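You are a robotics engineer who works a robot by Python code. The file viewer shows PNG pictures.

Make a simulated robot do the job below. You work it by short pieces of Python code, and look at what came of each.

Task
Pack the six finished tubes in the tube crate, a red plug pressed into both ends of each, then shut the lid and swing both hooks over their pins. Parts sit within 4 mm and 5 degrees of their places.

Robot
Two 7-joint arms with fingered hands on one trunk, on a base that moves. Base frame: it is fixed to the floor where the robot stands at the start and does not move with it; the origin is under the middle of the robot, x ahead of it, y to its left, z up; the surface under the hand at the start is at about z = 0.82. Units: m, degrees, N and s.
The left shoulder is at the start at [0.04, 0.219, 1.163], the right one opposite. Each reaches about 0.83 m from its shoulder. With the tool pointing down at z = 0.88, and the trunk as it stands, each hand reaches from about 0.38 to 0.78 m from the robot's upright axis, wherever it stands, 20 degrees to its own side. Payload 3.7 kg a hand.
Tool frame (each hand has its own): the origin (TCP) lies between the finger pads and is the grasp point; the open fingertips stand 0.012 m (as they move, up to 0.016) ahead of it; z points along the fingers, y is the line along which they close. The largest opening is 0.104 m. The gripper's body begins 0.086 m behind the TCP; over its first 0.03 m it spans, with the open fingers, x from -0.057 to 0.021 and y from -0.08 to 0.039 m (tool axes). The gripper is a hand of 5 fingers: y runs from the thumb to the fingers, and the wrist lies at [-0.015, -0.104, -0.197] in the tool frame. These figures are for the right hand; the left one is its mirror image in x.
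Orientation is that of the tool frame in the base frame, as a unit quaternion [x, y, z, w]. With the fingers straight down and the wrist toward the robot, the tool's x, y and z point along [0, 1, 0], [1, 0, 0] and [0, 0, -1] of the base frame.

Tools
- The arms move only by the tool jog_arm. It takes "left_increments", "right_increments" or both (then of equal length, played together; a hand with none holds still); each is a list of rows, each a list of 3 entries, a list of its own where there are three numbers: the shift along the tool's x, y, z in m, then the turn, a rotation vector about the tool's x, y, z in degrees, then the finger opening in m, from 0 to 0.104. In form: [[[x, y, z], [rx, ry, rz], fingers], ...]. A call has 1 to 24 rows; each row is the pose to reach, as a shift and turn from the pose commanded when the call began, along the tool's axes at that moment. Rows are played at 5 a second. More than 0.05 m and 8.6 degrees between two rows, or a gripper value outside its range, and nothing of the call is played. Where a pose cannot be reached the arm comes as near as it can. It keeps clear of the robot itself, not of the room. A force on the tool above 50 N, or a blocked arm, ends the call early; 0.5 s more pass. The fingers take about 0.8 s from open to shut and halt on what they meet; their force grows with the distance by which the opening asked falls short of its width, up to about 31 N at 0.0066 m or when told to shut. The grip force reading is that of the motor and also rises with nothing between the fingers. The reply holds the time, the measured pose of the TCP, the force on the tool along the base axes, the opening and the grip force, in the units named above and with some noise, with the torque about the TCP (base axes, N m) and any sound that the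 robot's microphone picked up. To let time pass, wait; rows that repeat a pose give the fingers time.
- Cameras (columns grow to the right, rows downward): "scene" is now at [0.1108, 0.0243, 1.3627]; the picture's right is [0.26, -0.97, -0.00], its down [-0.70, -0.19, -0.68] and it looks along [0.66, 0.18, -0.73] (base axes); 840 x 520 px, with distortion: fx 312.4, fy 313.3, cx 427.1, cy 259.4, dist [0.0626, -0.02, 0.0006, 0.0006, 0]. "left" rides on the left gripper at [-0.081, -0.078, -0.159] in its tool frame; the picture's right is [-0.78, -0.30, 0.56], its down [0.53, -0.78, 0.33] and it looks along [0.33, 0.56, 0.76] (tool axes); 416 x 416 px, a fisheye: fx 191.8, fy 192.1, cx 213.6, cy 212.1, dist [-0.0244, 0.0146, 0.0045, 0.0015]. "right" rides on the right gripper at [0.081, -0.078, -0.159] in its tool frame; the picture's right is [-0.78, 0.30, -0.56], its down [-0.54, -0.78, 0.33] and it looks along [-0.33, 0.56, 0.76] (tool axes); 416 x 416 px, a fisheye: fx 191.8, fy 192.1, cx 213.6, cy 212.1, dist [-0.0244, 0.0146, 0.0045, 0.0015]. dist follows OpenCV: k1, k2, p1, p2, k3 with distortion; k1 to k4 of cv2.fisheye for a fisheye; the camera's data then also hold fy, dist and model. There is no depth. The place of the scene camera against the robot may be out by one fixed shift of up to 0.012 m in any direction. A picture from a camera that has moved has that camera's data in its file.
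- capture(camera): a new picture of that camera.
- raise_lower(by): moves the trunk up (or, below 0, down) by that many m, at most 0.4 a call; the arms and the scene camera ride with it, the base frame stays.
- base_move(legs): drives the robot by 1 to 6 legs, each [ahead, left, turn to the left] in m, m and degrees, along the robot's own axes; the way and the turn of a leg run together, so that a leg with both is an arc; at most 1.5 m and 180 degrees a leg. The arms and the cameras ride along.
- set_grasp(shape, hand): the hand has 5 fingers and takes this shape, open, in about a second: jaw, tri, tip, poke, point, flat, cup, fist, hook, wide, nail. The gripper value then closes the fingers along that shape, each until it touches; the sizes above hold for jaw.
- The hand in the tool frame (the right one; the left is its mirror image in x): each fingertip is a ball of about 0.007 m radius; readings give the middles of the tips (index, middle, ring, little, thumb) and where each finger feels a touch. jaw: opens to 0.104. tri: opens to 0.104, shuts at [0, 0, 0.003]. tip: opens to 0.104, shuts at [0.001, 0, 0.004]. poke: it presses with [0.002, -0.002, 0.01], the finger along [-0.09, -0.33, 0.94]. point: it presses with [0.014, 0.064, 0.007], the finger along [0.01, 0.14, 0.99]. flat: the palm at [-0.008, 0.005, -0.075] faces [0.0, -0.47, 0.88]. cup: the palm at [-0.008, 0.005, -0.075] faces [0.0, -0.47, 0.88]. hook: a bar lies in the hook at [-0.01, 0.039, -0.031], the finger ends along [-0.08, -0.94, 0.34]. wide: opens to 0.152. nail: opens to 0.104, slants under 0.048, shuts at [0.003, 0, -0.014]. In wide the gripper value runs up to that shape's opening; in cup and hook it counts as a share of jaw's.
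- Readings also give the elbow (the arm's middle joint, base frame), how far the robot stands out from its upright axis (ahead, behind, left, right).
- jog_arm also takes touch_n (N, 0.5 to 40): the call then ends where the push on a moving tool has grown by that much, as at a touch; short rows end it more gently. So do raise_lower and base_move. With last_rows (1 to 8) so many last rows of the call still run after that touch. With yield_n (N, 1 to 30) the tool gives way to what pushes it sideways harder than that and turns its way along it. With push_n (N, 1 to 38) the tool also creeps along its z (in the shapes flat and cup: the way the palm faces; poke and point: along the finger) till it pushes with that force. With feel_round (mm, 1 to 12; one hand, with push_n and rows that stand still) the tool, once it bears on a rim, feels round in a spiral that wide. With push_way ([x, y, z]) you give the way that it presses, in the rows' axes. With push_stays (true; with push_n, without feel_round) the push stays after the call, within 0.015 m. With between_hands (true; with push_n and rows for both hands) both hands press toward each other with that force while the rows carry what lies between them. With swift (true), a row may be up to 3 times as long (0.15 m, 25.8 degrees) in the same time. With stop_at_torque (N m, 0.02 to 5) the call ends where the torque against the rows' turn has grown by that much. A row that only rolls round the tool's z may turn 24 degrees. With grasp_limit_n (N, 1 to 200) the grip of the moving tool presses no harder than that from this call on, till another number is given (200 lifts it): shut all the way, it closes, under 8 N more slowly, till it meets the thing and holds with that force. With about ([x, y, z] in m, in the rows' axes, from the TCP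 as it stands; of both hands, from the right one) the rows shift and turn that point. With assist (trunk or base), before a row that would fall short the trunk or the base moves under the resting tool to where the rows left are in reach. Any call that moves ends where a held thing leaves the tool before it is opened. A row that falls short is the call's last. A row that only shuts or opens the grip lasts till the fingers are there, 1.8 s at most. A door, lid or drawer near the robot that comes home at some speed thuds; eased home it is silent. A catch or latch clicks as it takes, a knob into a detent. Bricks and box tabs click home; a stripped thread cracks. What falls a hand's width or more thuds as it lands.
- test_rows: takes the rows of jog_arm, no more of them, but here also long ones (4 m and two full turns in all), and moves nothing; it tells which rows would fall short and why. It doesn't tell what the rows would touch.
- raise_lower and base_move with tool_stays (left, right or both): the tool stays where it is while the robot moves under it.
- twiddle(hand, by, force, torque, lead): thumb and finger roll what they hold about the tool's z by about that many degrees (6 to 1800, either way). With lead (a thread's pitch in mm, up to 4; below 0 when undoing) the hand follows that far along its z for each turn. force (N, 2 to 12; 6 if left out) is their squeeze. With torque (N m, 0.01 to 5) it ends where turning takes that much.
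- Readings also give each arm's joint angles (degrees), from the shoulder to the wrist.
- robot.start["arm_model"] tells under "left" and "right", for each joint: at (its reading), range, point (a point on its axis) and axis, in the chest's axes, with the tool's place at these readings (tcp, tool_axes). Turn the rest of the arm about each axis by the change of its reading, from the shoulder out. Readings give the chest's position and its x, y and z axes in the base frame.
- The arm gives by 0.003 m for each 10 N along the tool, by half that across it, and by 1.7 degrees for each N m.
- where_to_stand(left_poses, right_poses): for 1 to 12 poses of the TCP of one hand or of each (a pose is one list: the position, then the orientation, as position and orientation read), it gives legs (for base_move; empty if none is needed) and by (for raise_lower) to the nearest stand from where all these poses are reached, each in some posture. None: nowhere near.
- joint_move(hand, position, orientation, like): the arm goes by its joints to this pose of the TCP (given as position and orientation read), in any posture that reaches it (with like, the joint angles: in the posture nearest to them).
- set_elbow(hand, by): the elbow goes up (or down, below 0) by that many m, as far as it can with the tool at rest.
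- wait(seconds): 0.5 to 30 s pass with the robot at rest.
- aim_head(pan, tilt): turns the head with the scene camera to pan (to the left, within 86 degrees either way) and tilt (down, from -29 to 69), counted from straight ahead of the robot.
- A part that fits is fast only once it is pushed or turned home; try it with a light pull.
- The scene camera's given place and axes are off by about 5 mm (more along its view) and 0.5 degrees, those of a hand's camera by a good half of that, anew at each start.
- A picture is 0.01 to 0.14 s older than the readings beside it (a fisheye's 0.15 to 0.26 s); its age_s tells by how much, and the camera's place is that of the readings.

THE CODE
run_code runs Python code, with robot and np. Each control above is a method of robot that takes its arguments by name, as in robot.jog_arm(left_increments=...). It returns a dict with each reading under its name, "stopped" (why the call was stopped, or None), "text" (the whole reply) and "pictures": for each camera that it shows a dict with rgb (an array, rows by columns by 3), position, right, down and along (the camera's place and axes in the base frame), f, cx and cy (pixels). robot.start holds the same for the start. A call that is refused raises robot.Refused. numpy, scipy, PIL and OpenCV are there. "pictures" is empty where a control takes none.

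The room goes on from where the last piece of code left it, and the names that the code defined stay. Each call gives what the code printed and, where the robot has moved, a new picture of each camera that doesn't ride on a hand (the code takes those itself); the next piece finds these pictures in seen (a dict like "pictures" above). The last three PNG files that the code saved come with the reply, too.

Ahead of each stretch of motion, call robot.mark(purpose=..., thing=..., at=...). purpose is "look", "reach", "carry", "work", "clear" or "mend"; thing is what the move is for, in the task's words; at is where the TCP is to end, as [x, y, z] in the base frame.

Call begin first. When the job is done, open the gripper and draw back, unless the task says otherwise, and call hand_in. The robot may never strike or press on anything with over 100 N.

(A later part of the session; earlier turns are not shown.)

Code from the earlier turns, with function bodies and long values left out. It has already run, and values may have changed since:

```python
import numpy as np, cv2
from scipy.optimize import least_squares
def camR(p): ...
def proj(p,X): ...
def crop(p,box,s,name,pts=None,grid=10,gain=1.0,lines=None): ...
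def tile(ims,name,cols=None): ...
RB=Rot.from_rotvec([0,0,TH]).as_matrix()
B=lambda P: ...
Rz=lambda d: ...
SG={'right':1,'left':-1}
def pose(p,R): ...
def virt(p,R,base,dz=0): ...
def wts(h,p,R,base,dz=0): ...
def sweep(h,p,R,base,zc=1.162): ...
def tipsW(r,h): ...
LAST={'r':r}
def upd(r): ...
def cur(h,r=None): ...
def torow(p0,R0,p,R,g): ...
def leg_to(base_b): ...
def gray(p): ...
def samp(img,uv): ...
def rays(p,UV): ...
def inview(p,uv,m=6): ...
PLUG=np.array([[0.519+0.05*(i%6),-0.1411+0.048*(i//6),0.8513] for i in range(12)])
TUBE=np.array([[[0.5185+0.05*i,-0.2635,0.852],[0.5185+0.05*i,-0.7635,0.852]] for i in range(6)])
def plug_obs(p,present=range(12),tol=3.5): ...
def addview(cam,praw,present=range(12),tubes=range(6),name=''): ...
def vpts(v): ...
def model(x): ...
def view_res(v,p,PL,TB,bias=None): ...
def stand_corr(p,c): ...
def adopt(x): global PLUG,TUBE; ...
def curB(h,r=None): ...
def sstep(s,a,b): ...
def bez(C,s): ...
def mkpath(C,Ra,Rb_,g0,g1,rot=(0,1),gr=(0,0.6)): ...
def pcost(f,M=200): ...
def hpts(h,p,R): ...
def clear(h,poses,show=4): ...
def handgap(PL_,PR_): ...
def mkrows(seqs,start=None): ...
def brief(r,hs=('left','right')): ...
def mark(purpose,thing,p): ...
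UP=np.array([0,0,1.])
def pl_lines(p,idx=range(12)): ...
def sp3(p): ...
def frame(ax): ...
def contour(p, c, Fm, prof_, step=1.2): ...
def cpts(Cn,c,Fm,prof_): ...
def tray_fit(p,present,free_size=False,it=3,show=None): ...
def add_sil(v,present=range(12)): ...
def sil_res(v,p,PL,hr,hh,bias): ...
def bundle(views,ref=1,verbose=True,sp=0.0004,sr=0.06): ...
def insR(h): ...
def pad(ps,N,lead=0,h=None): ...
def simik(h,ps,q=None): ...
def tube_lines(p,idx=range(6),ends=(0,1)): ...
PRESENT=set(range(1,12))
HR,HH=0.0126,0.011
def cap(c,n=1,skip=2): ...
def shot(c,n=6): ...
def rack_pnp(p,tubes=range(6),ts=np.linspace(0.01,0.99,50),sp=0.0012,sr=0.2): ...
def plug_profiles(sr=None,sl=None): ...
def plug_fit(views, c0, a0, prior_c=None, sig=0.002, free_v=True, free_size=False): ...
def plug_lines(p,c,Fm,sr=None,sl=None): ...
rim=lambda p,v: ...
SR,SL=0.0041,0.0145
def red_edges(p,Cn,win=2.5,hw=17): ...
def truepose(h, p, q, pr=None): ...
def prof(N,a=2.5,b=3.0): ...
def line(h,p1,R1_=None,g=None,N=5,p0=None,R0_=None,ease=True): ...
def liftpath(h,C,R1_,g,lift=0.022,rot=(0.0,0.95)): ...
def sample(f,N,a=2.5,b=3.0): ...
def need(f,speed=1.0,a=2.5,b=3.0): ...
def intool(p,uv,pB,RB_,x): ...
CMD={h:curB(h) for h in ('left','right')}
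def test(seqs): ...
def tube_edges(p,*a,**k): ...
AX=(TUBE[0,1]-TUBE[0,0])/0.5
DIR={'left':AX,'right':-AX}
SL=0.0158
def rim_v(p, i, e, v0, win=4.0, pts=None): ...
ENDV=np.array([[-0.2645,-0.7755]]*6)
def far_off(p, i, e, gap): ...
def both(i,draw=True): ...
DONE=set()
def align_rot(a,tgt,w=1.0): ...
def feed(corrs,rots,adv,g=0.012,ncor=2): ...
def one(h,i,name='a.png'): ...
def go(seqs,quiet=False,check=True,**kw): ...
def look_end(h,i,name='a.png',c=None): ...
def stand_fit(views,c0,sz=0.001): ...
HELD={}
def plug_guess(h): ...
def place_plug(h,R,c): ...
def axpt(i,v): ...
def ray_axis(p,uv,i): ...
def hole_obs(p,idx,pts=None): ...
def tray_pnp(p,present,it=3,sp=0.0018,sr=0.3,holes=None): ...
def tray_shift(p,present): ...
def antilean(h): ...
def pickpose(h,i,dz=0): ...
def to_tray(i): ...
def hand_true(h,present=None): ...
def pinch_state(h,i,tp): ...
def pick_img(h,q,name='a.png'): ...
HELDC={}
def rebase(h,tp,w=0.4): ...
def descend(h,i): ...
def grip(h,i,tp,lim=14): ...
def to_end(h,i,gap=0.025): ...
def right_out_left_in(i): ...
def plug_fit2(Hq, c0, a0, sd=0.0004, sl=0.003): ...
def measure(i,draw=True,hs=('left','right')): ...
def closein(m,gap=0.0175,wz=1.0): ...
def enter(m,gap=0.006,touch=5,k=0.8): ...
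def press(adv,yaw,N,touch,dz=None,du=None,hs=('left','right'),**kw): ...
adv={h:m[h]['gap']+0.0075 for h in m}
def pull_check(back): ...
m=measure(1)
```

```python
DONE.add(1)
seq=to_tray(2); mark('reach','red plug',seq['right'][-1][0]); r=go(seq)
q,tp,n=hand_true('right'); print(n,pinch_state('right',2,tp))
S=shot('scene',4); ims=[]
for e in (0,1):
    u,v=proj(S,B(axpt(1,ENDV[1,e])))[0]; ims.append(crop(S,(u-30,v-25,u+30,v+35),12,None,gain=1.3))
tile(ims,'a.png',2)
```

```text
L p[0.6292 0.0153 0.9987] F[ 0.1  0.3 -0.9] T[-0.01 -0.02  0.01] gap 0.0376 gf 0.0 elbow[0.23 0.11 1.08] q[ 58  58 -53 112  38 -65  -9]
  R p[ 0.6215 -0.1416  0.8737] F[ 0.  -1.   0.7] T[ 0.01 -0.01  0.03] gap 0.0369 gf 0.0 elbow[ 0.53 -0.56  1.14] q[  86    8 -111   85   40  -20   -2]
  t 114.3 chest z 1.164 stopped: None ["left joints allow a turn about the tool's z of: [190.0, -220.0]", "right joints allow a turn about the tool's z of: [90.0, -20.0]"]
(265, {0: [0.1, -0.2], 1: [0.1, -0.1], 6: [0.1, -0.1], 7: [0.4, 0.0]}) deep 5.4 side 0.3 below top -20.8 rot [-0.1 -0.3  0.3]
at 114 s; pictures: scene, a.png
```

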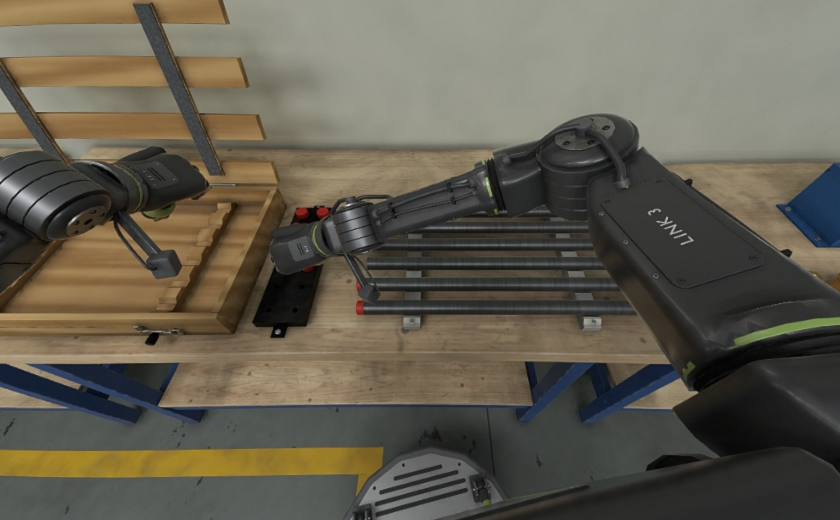

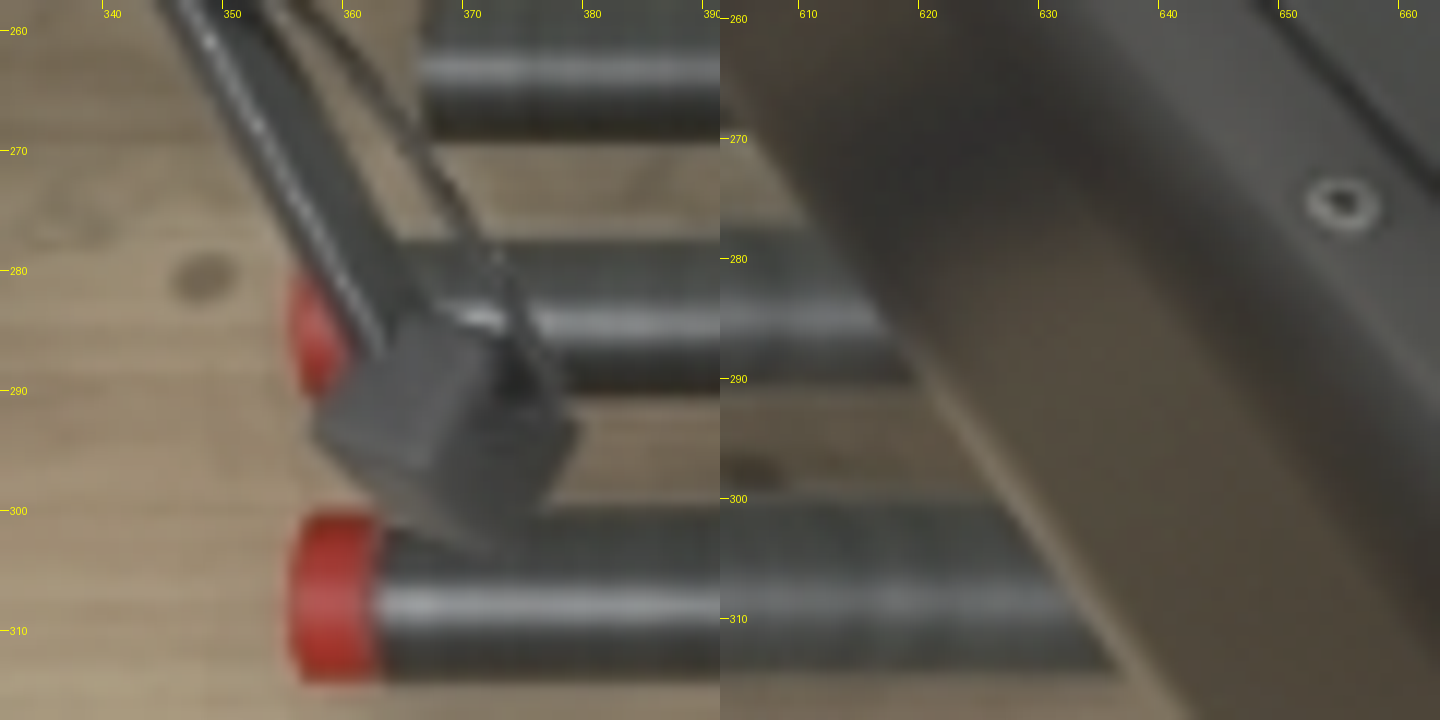

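```python
q,tp=descend('right',2); pick_img('right',q)
```

```text
above: (271, {0: [0.1, -0.2], 1: [0.1, -0.0], 6: [0.1, -0.1], 7: [0.4, 0.0]}) deep 5.4 side 0.4 below top -20.8 rot [-0.1 -0.3  0.3] true-read [0.4 0.8 2.2] true-cmd [ 2.3  1.6 -0.2]
  R p[ 0.6174 -0.1432  0.8481] F[-0.7 -0.8  2.5] T[0.06 0.03 0.04] gap 0.0369 gf 0.0 elbow[ 0.53 -0.57  1.11] q[  82    8 -110   84   36  -20   -2]
  t 115.7 chest z 1.164 stopped: None ['right_touch: [[0.003, 0.0268, 0.0119], -, -, -, -]', "right joints allow a turn about the tool's z of: [80.0, -20.0]"]
down: (142, {0: [0.1, -0.0], 1: [0.3, -0.1], 6: [0.3, -0.3], 7: [0.3, 0.2]}) deep -0.4 side 0.5 below top 6.5 rot [-0.3 -0.3  0.4]
at 116 s; pictures: scene, a.png
```

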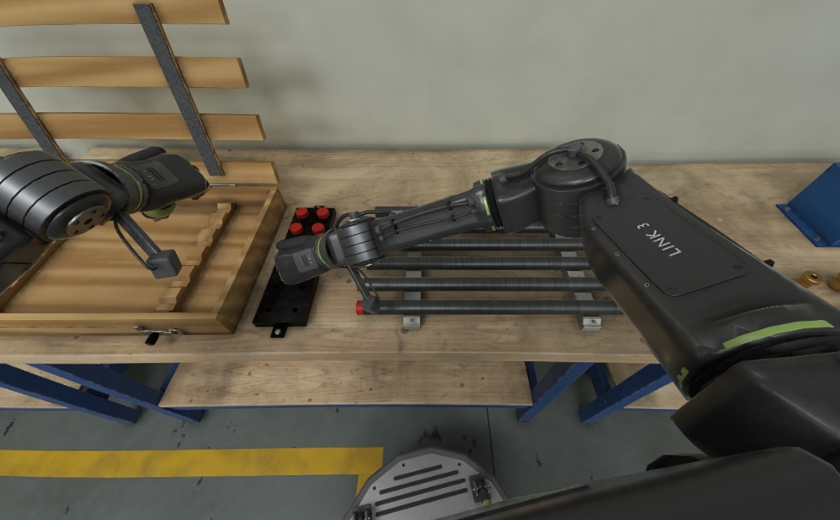

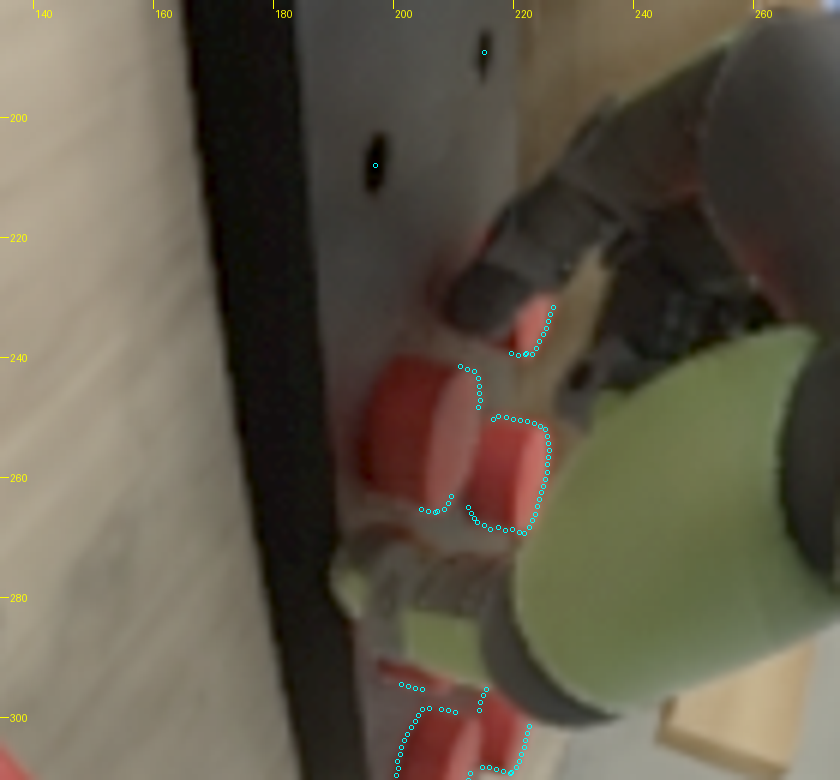

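```python
def grip(h,i,tp,lim=14,k=1.0):
    p1,R1_=pickpose(h,i); d=p1-tp[0]-[0,0,0.0004]; d=np.clip(d,-0.004,0.004)*[k,k,0.7]; p0,R0_=CMD[h]
    r=go({h:[(p0+d,R0_,0.029),(p0+d,R0_,0.012),(p0+d,R0_,0.012)]},grasp_limit_n=lim)
    p=shot(h,6); q,y,n=tray_pnp(p,PRESENT); tp=truepose(h,p,q); print('shut:',n,pinch_state(h,i,tp),r[h+'_fingertips'][::4])
    c=PLUG[i]-[0,0,HH]; HELDC[h]=camR(q).T@(B(c)-q['position']); HELD[h]=(tp[1].T@(c-tp[0]),tp[1].T@UP*-1); print(HELDC[h],np.linalg.norm(HELDC[h]),HELD[h])
    rebase(h,tp,0); PRESENT.discard(i); return q
q=grip('right',2,tp); pick_img('right',q)
seq=right_out_left_in(2); print(test(seq))
```

```text
R p[ 0.6214 -0.1424  0.8494] F[-0.7 -0.9  2.2] T[0.05 0.   0.  ] gap 0.0237 gf 7.6 elbow[ 0.53 -0.56  1.11] q[  82    8 -111   83   36  -20   -3]
  t 117.0 chest z 1.164 stopped: None ['left_mean force: [0.19, 0.0, 0.06]', 'right_mean force: [0.29, -0.92, 1.77]', 'right_touch: [[0.0009, 0.0138, 0.0063], -, -, -, [0.0004, -0.0137, 0.0035]]', "right joints allow a turn about the tool's z of: [80.0, -20.0]"]
shut: (150, {0: [0.9, -0.0], 1: [0.9, -0.2], 6: [0.9, -0.0], 7: [0.9, -0.0]}) deep 4.5 side -0.6 below top 5.0 rot [-0.3 -0.3  0.5] [[0.0007, 0.0176, 0.0031], [-0.0004, -0.0187, 0.0033]]
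[-0.0142  0.0383  0.1915] 0.19577742427004616 (array([0.0077, 0.0001, 0.004 ]), array([0.7093, 0.0066, 0.7049]))
every row is in reach
at 117 s; pictures: scene, a.png
```

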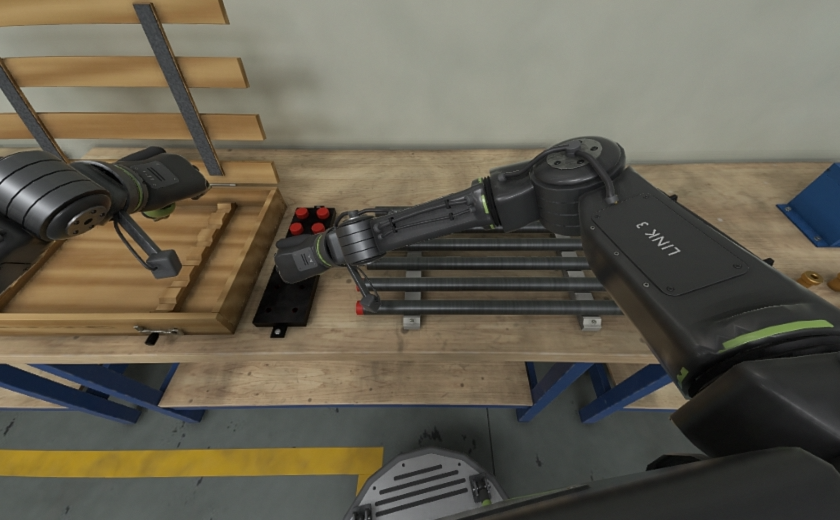

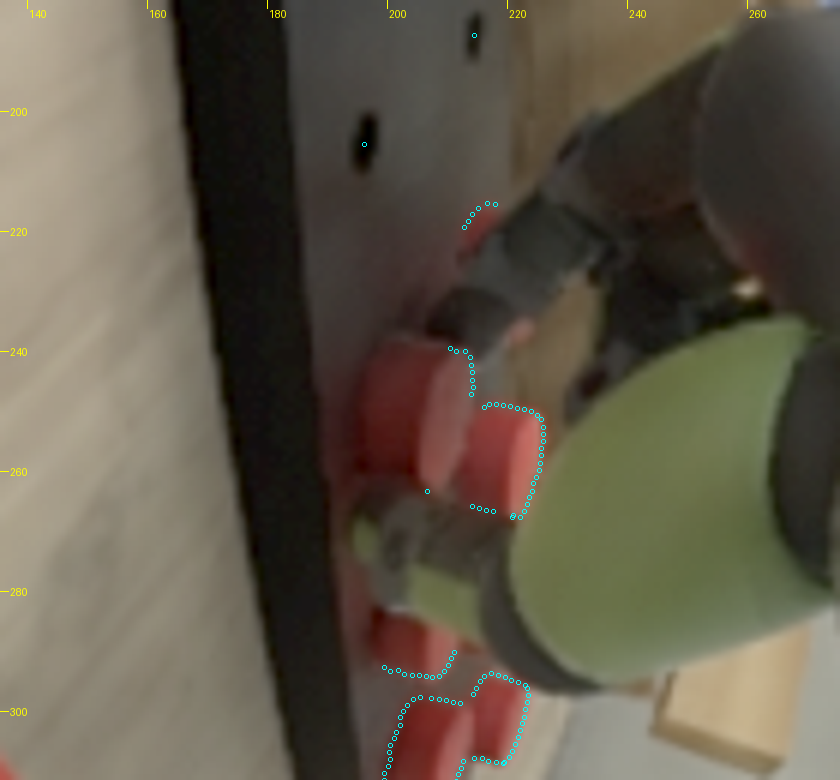

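```python
p=shot('right',8)
for pres in (PRESENT,PRESENT|{2}):
    q,y,n=tray_pnp(p,pres); c=PLUG[2]-[0,0,HH]; hc=camR(q).T@(B(c)-q['position']); print(n,(y*1000).round(1),hc,np.linalg.norm(hc),pinch_state('right',2,truepose('right',p,q)))
```

```text
(143, {0: [-0.0, 0.0], 1: [0.2, -0.1], 6: [0.1, -0.1], 7: [0.4, -0.0]}) [ 0.8 -0.3  0.2 -2.2  2.   2.7  0.1] [-0.0147  0.0384  0.1914] 0.19572816705800739 deep 4.6 side -0.4 below top 4.7 rot [-0.2 -0.2  0.4]
(155, {0: [0.1, 0.0], 1: [0.3, -0.2], 6: [0.1, -0.0], 7: [0.4, -0.1]}) [ 0.7 -0.1  0.  -1.7  2.4  2.7  0.1] [-0.0146  0.0384  0.1915] 0.19582076580243515 deep 4.5 side -0.5 below top 4.7 rot [-0.2 -0.2  0.4]
at 117 s; pictures: none, as the robot has not moved
```

```python
HELDC['right']=hc
mark('carry','red plug',seq['right'][-1][0]); r=go(seq)
assert r['stopped'] is None and r['right_finger_gap']>0.018
q,tp=descend('left',8); pick_img('left',q)
```

```text
R p[ 0.6257 -0.8081  0.8479] F[-0.1 -0.5 -1. ] T[ 0.01  0.01 -0.02] gap 0.0241 gf 6.3 elbow[ 0.24 -0.87  1.  ] q[-17  56  27  77 109 -63 -12]
  L p[ 0.6202 -0.0961  0.8756] F[-0.7  0.3  0.3] T[-0.03  0.02 -0.05] gap 0.0376 gf 0.0 elbow[0.26 0.06 1.  ] q[ 47  44 -63 114  11 -69   7]
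  t 124.0 chest z 1.1631 stopped: None ['right_touch: [[0.0006, 0.0113, 0.0026], -, -, -, [0.0011, -0.0132, 0.0037]]', "left joints allow a turn about the tool's z of: [220.0, -160.0]", "right joints allow a turn about the tool's z of: [130.0, -60.0]"]
above: (229, {0: [0.1, -0.0], 1: [0.0, -0.2], 2: [-0.2, -0.0], 6: [-0.1, 0.1], 7: [-0.3, -0.1]}) deep 1.6 side -0.4 below top -22.0 rot [-0.2  0.   0.2] true-read [-1.3  0.4  1.5] true-cmd [-1.  -0.7  1. ]
  L p[ 0.6198 -0.095   0.8483] F[-1.1 -0.4  1.1] T[0.05 0.04 0.04] gap 0.0361 gf 0.1 elbow[0.25 0.06 0.99] q[ 44  43 -64 112   7 -66   9]
  t 125.1 chest z 1.1631 stopped: None ['left_touch: [[-0.0032, 0.027, 0.0123], -, -, -, [-0.004, -0.0288, 0.0115]]', 'right_touch: [[0.0012, 0.0115, 0.0031], -, -, -, [0.0009, -0.0131, 0.0029]]', "left joints allow a turn about the tool's z of: [220.0, -160.0]"]
down: (108, {0: [0.1, -0.0], 1: [-0.3, -0.3], 2: [-0.2, 0.1], 6: [-0.1, 0.5], 7: [-0.1, 0.6]}) deep 1.4 side -1.3 below top 2.4 rot [-0.4  0.2  0.2]
at 125 s; pictures: scene, a.png
```

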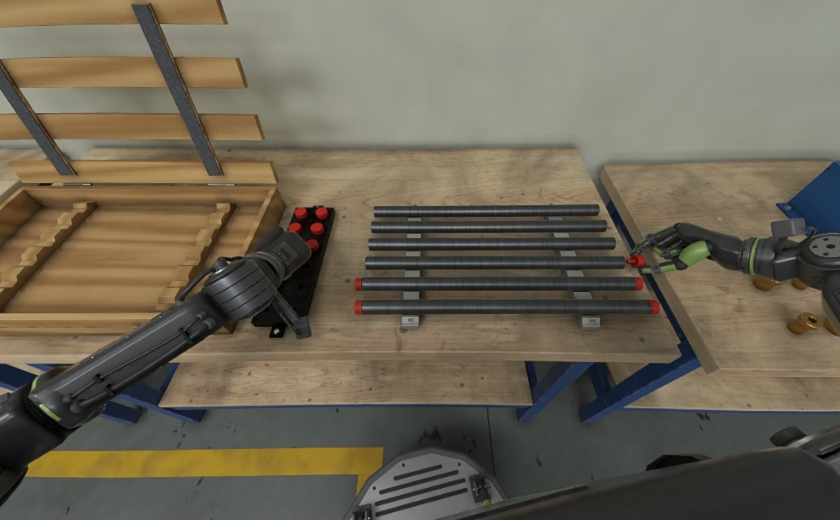

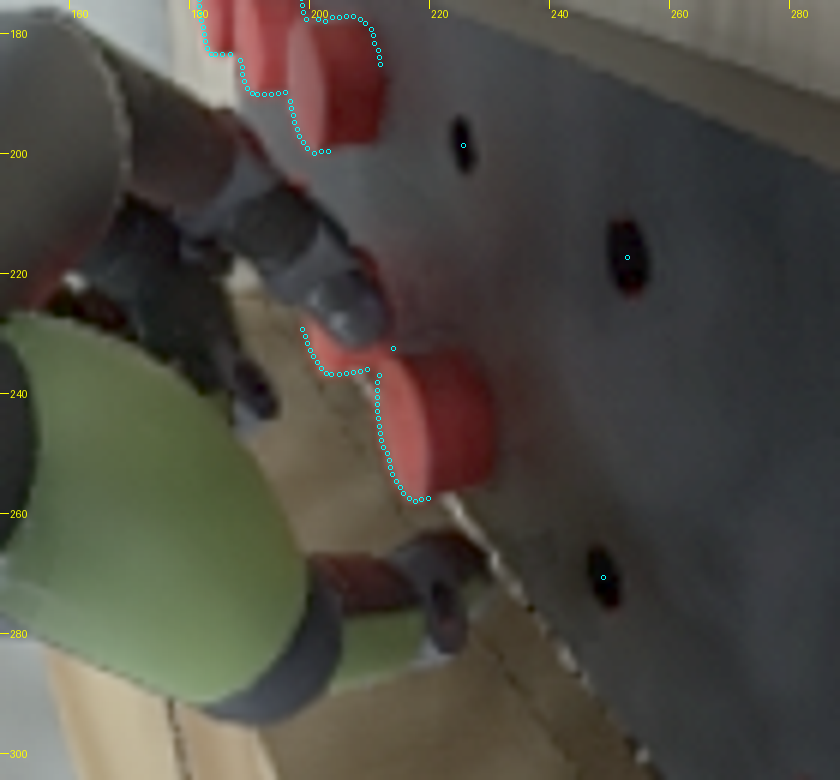

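```python
import time
def hand_true(h,present=None):
    time.sleep(0.3)
    p=shot(h,6); q,y,n=tray_pnp(p,PRESENT if present is None else present); tp=truepose(h,p,q); return q,tp,n
def grip(h,i,tp,lim=14,k=0.9):
    p1,R1_=pickpose(h,i); d=p1-tp[0]-[0,0,0.0002]; d=np.clip(d,-0.004,0.004)*[k,k,0.7]; p0,R0_=CMD[h]
    r=go({h:[(p0+d,R0_,0.029),(p0+d,R0_,0.012),(p0+d,R0_,0.012)]},grasp_limit_n=lim)
    q,tp,n=hand_true(h); print('shut:',n,pinch_state(h,i,tp),r[h+'_fingertips'][::4])
    c=PLUG[i]-[0,0,HH]; HELDC[h]=camR(q).T@(B(c)-q['position']); HELD[h]=(tp[1].T@(c-tp[0]),tp[1].T@UP*-1); print(HELDC[h],np.linalg.norm(HELDC[h]),HELD[h])
    rebase(h,tp,0); PRESENT.discard(i); return q
q,tp,n=hand_true('left'); print(n,pinch_state('left',8,tp))
q=grip('left',8,tp); pick_img('left',q)
ps=to_end('left',2); print(test({'left':ps}))
```

```text
(109, {0: [0.0, -0.1], 1: [-0.2, -0.2], 2: [-0.2, 0.1], 6: [-0.2, 0.4], 7: [-0.1, 0.6]}) deep 1.2 side -1.4 below top 2.3 rot [-0.4  0.2  0.2]
  L p[ 0.6229 -0.0955  0.8487] F[0.4 0.7 4.3] T[-0.02 -0.06  0.01] gap 0.0274 gf 13.7 elbow[0.25 0.06 0.99] q[ 44  43 -64 111   7 -66   9]
  t 126.2 chest z 1.1631 stopped: None ['left_mean force: [-0.05, 0.04, 3.71]', 'left_touch: [[-0.0017, 0.0143, 0.0045], -, -, -, [-0.0002, -0.0123, 0.002]]', 'right_mean force: [-0.23, -0.14, -0.2]', 'right_touch: [[0.0002, 0.0126, 0.0026], -, -, -, [-0.0019, -0.0132, 0.003]]', "left joints allow a turn about the tool's z of: [220.0, -160.0]"]
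shut: (106, {0: [0.0, -0.0], 1: [-0.2, -0.1], 2: [-0.2, -0.0], 6: [-0.4, 0.8], 7: [-0.6, 0.8]}) deep 3.2 side 2.7 below top 5.1 rot [-0.5 -0.2  0.1] [[-0.0012, 0.017, 0.004], [0.0005, -0.0178, 0.0021]]
[0.0083 0.0344 0.1912] 0.19441911615471466 (array([-0.0067, -0.0034,  0.005 ]), array([-0.7029, -0.0076,  0.7112]))
every row is in reach
at 126 s; pictures: scene, a.png
```

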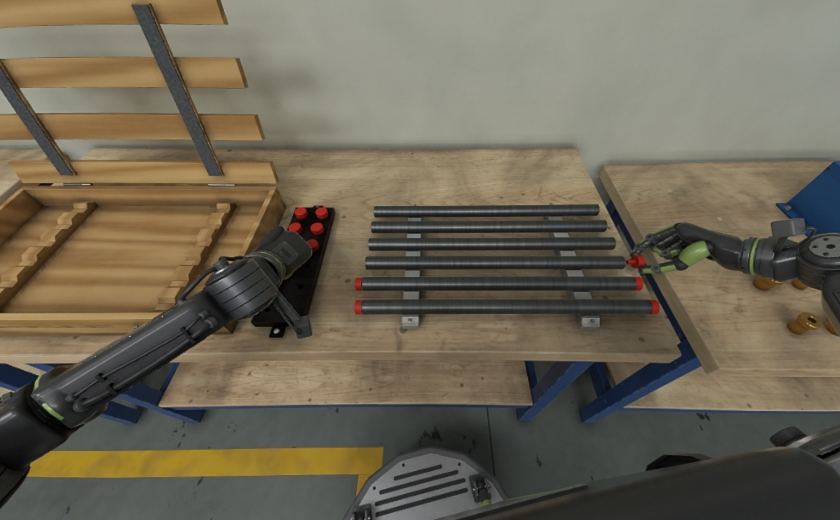

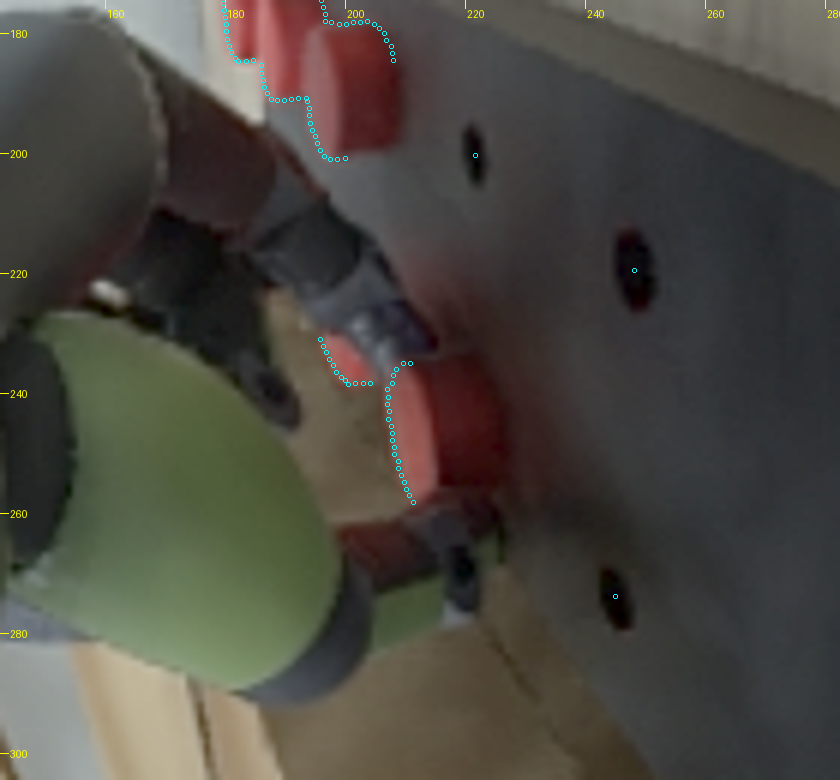

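```python
HELD['left']=(HELD['left'][0]*[1,0,1]+[0,-0.0015,0],HELD['left'][1]); ps=to_end('left',2)
mark('carry','red plug',ps[-1][0]); r=go({'left':ps}); time.sleep(0.3); m=measure(2)
```

```text
L p[ 0.6229 -0.2285  0.8456] F[-0.8  0.1 -0.1] T[ 0.03 -0.01  0.  ] gap 0.0244 gf 6.0 elbow[0.24 0.01 0.93] q[ 30  32 -35  94  68 -50  30]
  t 130.1 chest z 1.1618 stopped: None ['left_touch: [[-0.001, 0.0119, 0.0033], -, -, -, [-0.0001, -0.0132, 0.0033]]', 'right_touch: [[0.0008, 0.0123, 0.0029], -, -, -, [0.0019, -0.0131, 0.003]]', "left joints allow a turn about the tool's z of: [100.0, -160.0]"]
left: edges 190 y [ 0.4  0.9 -1.3] held [-0.  -1.8] tip [-0.1 -1.7] ax [0.  0.5] | fit head [ 0.4 -1.4] tip [ 0.4 -1.4] ax [-0.  -0.1] shift [ 0.5 -0.5  0.4] | face -0.2632 gap 25.2 n 100
right: edges 177 y [ 0.2 -2.4 -1.1] held [2.1 1.3] tip [2.  1.2] ax [-0.4 -0.2] | fit head [2.2 1.2] tip [2.2 1. ] ax [ 0.1 -1.2] shift [ 0.1 -0.2 -0. ] | face -0.7754 gap 24.2 n 104
at 130 s; pictures: scene, a.png
```

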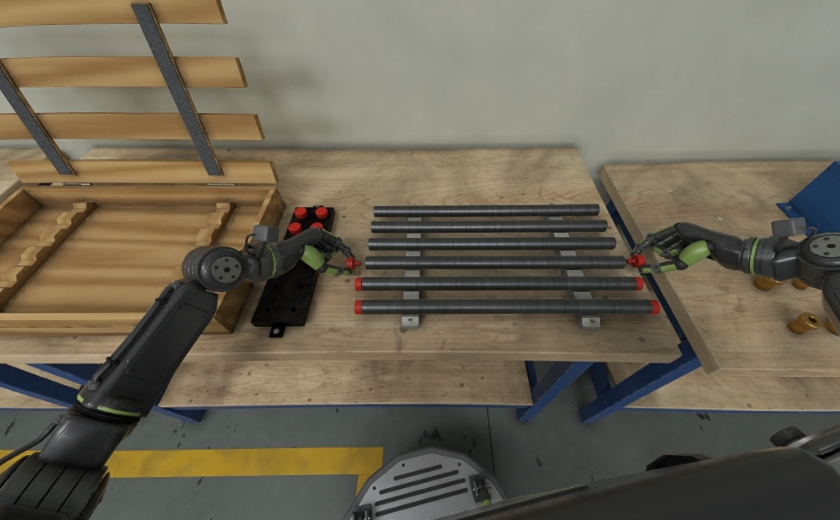

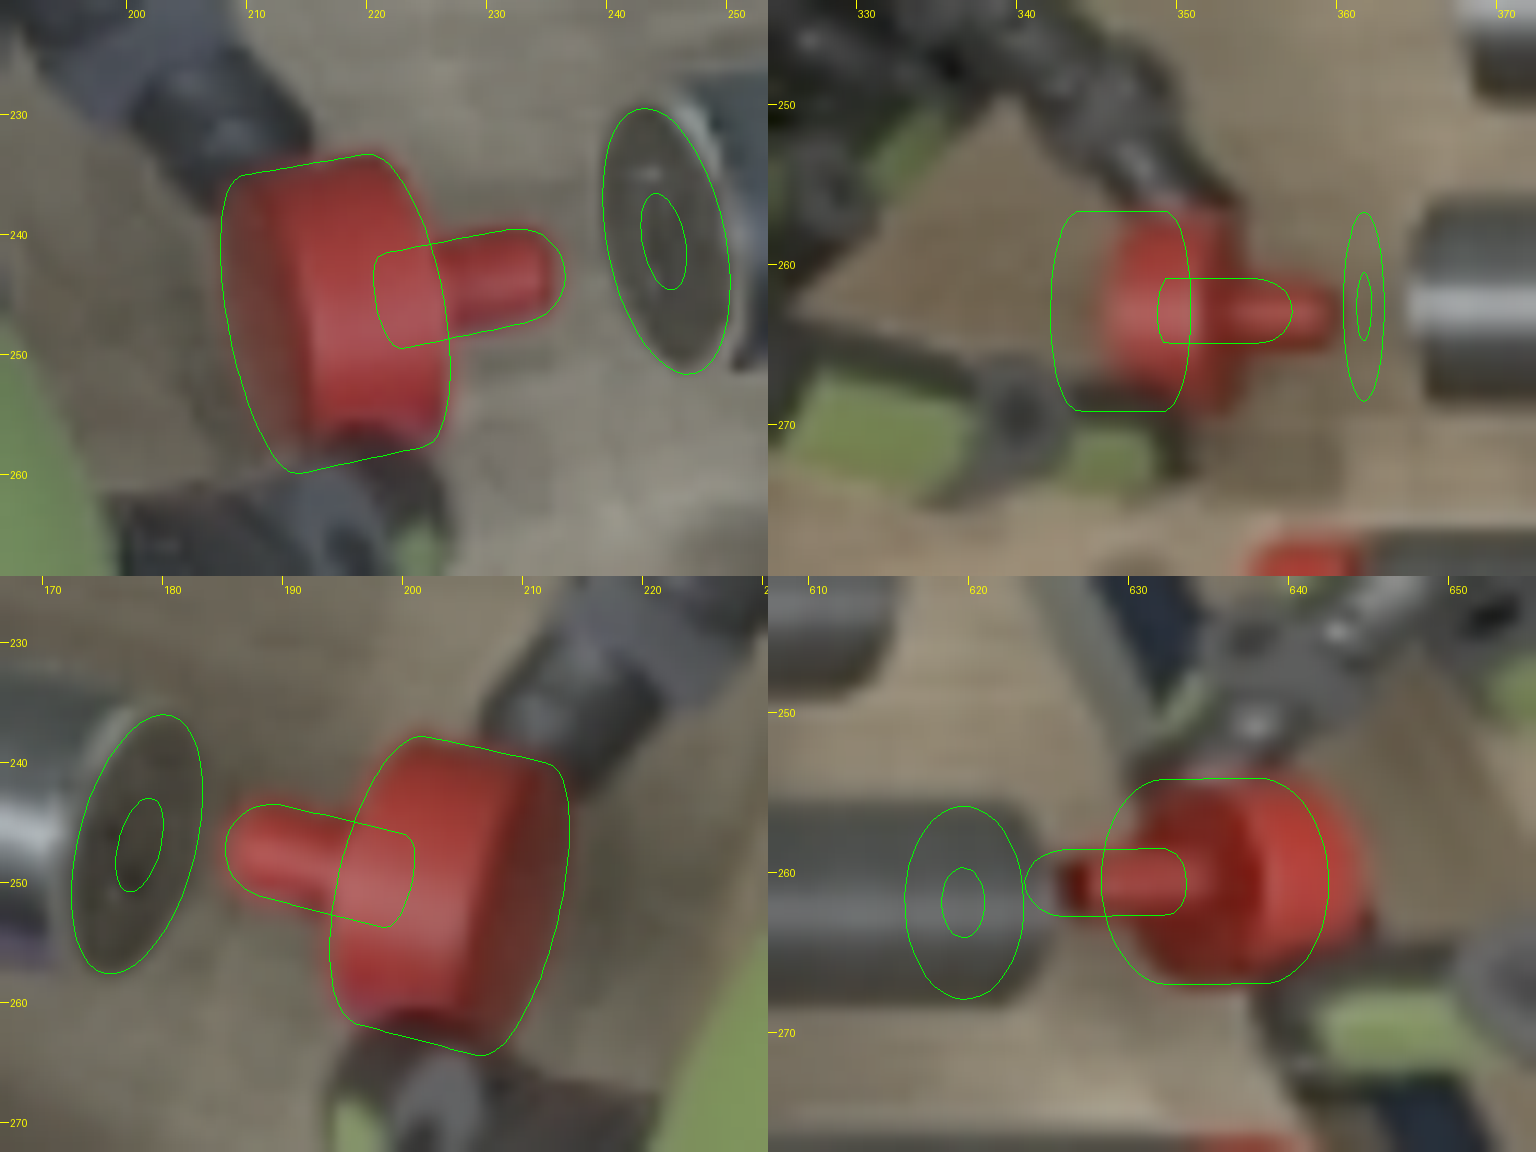

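```python
r=closein(m); time.sleep(0.3); m=measure(2,draw=False)
if max(np.abs(m[h]['tip']).max() for h in m)<2.5:
    r=enter(m); time.sleep(0.3); m=measure(2)
```

```text
L p[ 0.6208 -0.2371  0.8472] F[-0.  -0.8 -0.4] T[-0.01 -0.05  0.01] gap 0.0244 gf 6.5 elbow[0.24 0.   0.94] q[ 30  31 -36  95  66 -50  31]
  R p[ 0.6225 -0.8018  0.8471] F[-0.5  0.5  0.6] T[0.03 0.02 0.01] gap 0.024 gf 6.5 elbow[ 0.24 -0.87  0.99] q[-18  56  27  78 109 -62 -12]
  t 131.0 chest z 1.1618 stopped: None ['left_touch: [[-0.0006, 0.0121, 0.002], -, -, -, [-0.0002, -0.0122, 0.0034]]', 'right_touch: [[-0.0002, 0.0116, 0.0028], -, -, -, [-0.0007, -0.0128, 0.0022]]', "left joints allow a turn about the tool's z of: [100.0, -160.0]", "right joints allow a turn about the tool's z of: [130.0, -60.0]"]
left: edges 189 y [ 0.1 -0.2 -0.9] held [-1.3 -1.5] tip [-1.4 -1.4] ax [-0.   0.4] | fit head [-0.8 -1.1] tip [-0.8 -1.1] ax [ 0.  -0.4] shift [ 0.5 -0.4  0.4] | face -0.2627 gap 18.0 n 98
right: edges 178 y [-0.2 -1.9 -1.8] held [-0.6  0.2] tip [-0.7  0.3] ax [-0.5  0.3] | fit head [-0.6  0.1] tip [-0.5 -0.1] ax [ 0.1 -1. ] shift [ 0.  -0.2 -0.1] | face -0.7751 gap 18.6 n 105
  L p[ 0.6223 -0.2431  0.8514] F[ 0.4  0.8 -0.2] T[0.01 0.03 0.04] gap 0.0228 gf 7.6 elbow[0.24 0.01 0.93] q[ 30  31 -36  95  65 -50  33]
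  R p[ 0.6233 -0.7966  0.847 ] F[-0.1 -0.1  0.1] T[0.02 0.01 0.01] gap 0.0194 gf 10.8 elbow[ 0.24 -0.87  0.99] q[-18  55  27  80 108 -62 -11]
  t 132.5 chest z 1.1618 stopped: stopped in row 5 (right hand): the force on the tool changed by as much as was asked; the commanded pose now lies on the row's line, as far along as the tool got ['left_touch: [[-0.001, 0.0124, 0.0043], -, -, -, [-0.0002, -0.0122, 0.0033]]', 'right_touch: [[0.0011, 0.0136, 0.0025], -, -, -, [0.0011, -0.0122, 0.0027]]', "left joints allow a turn about the tool's z of: [110.0, -160.0]", "right joints allow a turn about the tool's z of: [130.0, -60.0]", "stopped in row 5 (right hand): the force on the tool changed by as much as was asked; the commanded pose now lies on the row's line, as far along as the tool got"]
left: edges 197 y [ 0.1  0.5 -0.6] held [-0.4  1.3] tip [-0.4  1.3] ax [0.1 0.1] | fit head [0.2 1.8] tip [0.1 0.9] ax [-0.5 -4.1] shift [ 0.6 -0.6  0.5] | face -0.2636 gap 11.4 n 86
right: edges 165 y [ 0.3 -1.9 -0.4] held [-0.  -1.5] tip [-0.1 -1.4] ax [-0.5  0.4] | fit head [ 0.8 -2.2] tip [ 0.9 -2.8] ax [ 0.3 -2.6] shift [ 0.8 -2.7 -0.7] | face -0.7756 gap 14.4 n 90
at 133 s; pictures: scene, a.png
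```

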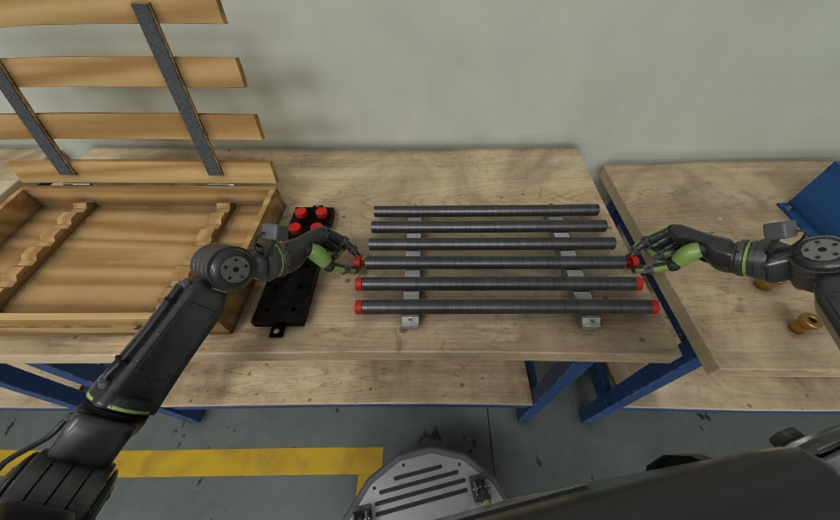

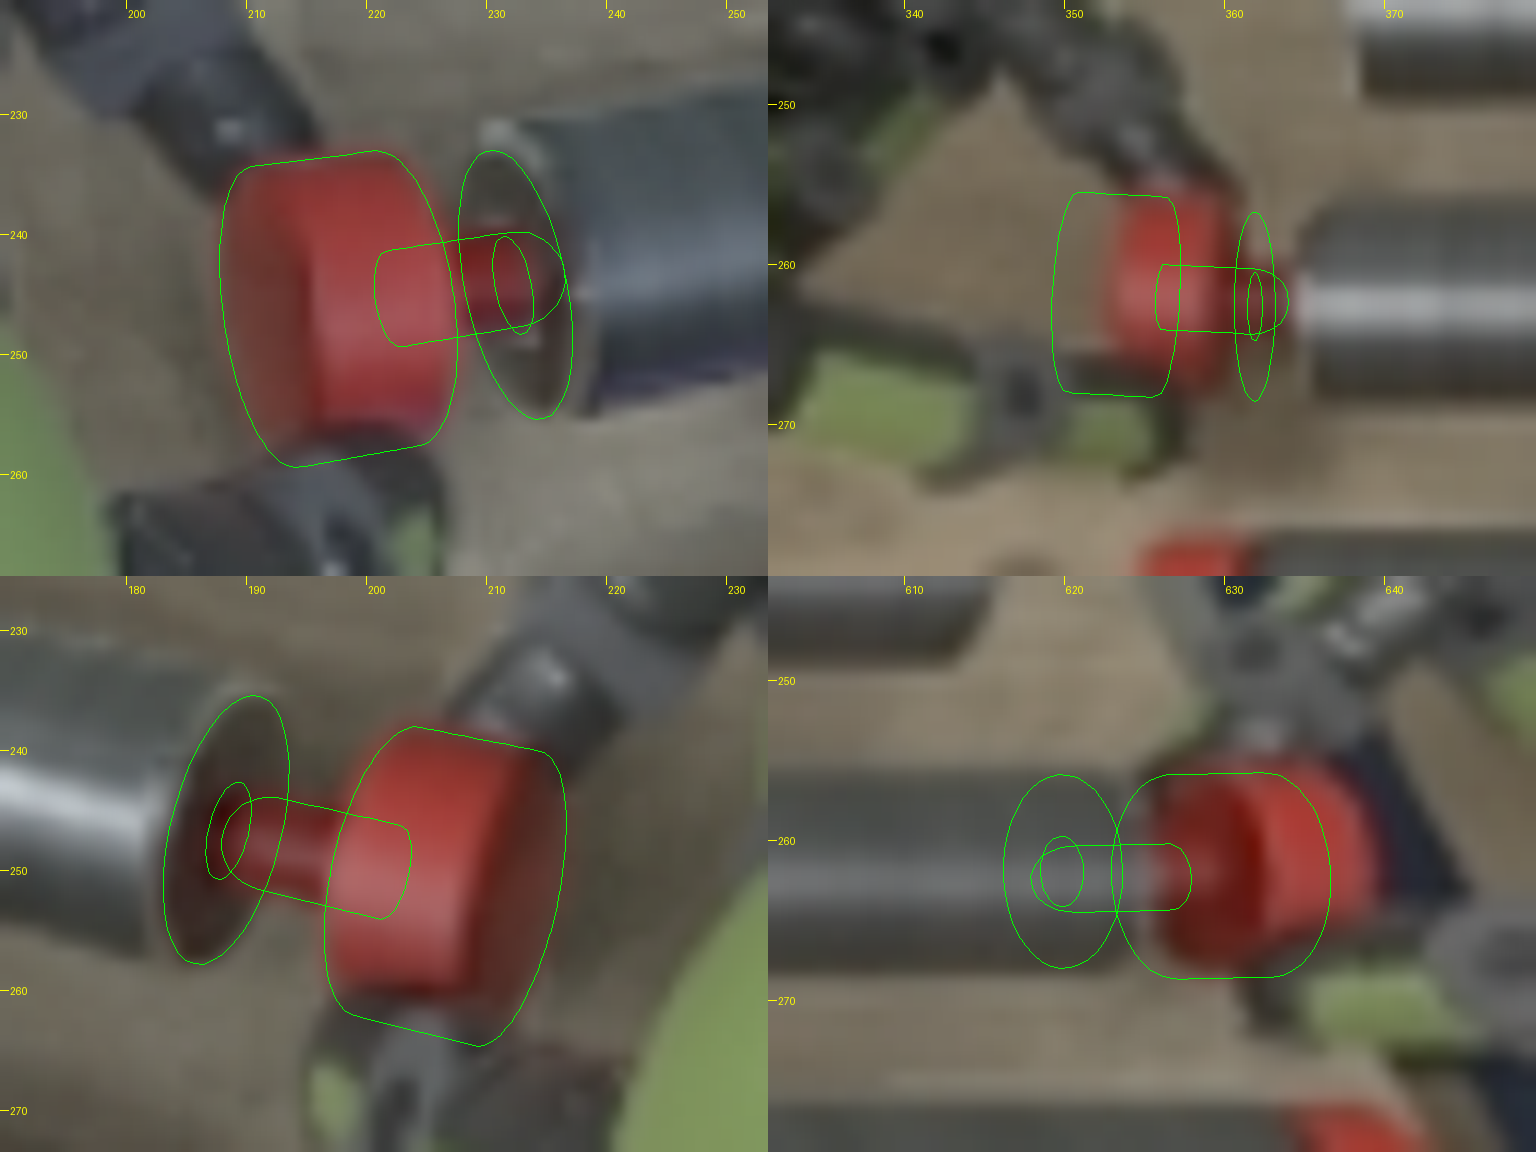

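```python
Sq=rack_pnp(shot('scene',10))[0]; Hq=rack_pnp(shot('right',10))[0]
f=m['right']['f']; print(f['c'],RB.T@Hq['position'],RB.T@Sq['position'])
ims=[]
u,v_=proj(Sq,B(f['c']))[0]; ims.append(crop(Sq,(u-16,v_-14,u+18,v_+30),24,None,gain=1.5,grid=2))
u,v_=proj(Hq,B(f['c']))[0]; ims.append(crop(Hq,(u-22,v_-22,u+22,v_+22),24,None,gain=2.0,grid=2))
tile(ims,'a.png',2)
print(LAST['r']['right_fingertips'])
```

```text
[ 0.6224 -0.79    0.8491] [ 0.5495 -0.8551  1.0191] [ 0.2356 -0.3998  1.3523]
[[0.0011, 0.0141, 0.003], [-0.0082, -0.0018, -0.0589], [-0.0256, -0.0047, -0.0651], [-0.0366, -0.0053, -0.0708], [0.0003, -0.0158, 0.0037]]
at 133 s; pictures: none, as the robot has not moved
```

```python
ims=[]
u,v_=proj(Sq,B(f['c']))[0]; ims.append(crop(Sq,(u-16,v_-14,u+22,v_+30),20,None,gain=1.5,grid=2))
u,v_=proj(Hq,B(f['c']))[0]; ims.append(crop(Hq,(u-22,v_-22,u+22,v_+22),20,None,gain=2.0,grid=2))
tile(ims,'a.png',2)
def stereo(h,i,m):
    e=0 if h=='left' else 1; sg=1-2*e; Hq=m[h]['H']; S_=dict(Sq); A=TUBE[i,0]; off=lambda c:(c-(A+AX*((c-A)@AX)))[[0,2]]*1000
    f=m[h]['f']; out=plug_fit([Hq,S_],f['c'],f['a'],free_v=True,sig=0.004); return off(out['c']).round(1),off(out['c']+out['a']*0.012).round(1),np.degrees(out['a'][[0,2]]).round(1),(out['x'][5:7]*1000).round(1)
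for h in m: print(h,stereo(h,2,m))
```

```text
left (array([ 3.3, -4.1]), array([ 3.4, -5.5]), array([ 0.5, -7.1]), array([-0. ,  2.8]))
right (array([ 0.4, -1.4]), array([ 0.6, -2. ]), array([ 0.4, -2.8]), array([ 0. , -3.7]))
at 133 s; pictures: a.png
```

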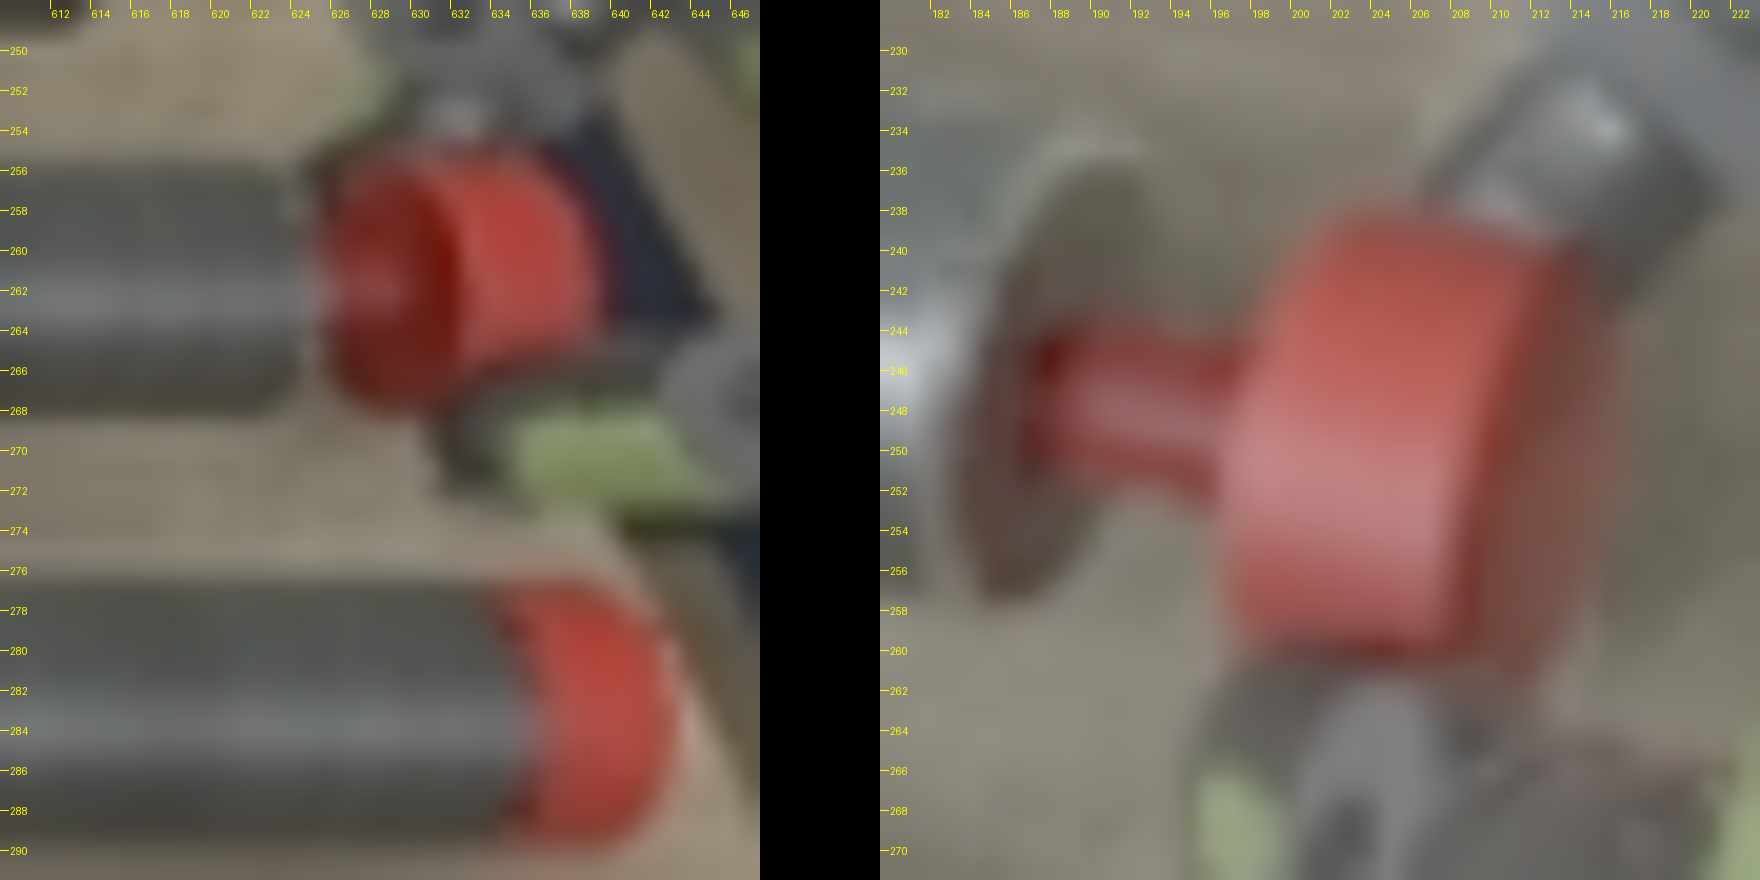

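```python
def fit_head(views,c0,a0,sig=0.004):
    F0=frame(a0); x=np.zeros(3); pr=plug_profiles(SR,SL)[0]; Fm=RB@F0
    for it in range(4):
        obs=[]
        for p in views:
            Cn,uv=red_edges(p,contour(p,B(c0+x),Fm,pr,step=0.6),win=[4,2.5,1.5,1.2][it]); obs.append((p,Cn,uv))
        def res(x):
            r=np.concatenate([((proj(p,cpts(Cn,B(c0+x),Fm,pr))-uv)*Cn[:,7:9]).sum(1)+0.1 for p,Cn,uv in obs if len(Cn)])/(0.35 if it>1 else 0.8)
            return np.r_[np.sign(r)*np.sqrt(np.log1p(r*r)),x/sig]
        x=least_squares(res,x,x_scale=0.001).x
    return c0+x,obs
print(plug_profiles(SR,SL)[0])
ims=[]
for nm,c0,i in (('seated1',axpt(1,-0.7757),1),('held',f['c'],2)):
    S_=dict(Sq); S_['position']=Sq['position']+B([0,0.0035,0])*0
    c,obs=fit_head([Hq,S_],c0,DIR['right']); A=TUBE[i,0]; print(nm,c,((c-(A+AX*((c-A)@AX)))*1000).round(1),[len(o[1]) for o in obs])
    for (p,Cn,uv),w,s in zip(obs,(26,16),(14,23)):
        u,v_=proj(p,B(c))[0]; ims.append(crop(p,(u-w,v_-w*0.8,u+w,v_+w*0.8),s,None,gain=1.5,pts=uv,lines=plug_lines(p,B(c),RB@frame(DIR['right']))[:1]))
tile(ims,'a.png',2)
```

```text
[(-0.011, 0.0126), (0, 0.0126)]
seated1 [ 0.5712 -0.7773  0.8537] [-0.4 -0.   2.4] [139, 40]
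held [ 0.6203 -0.7916  0.8531] [-1.3 -0.   1.8] [74, 62]
at 133 s; pictures: a.png
```

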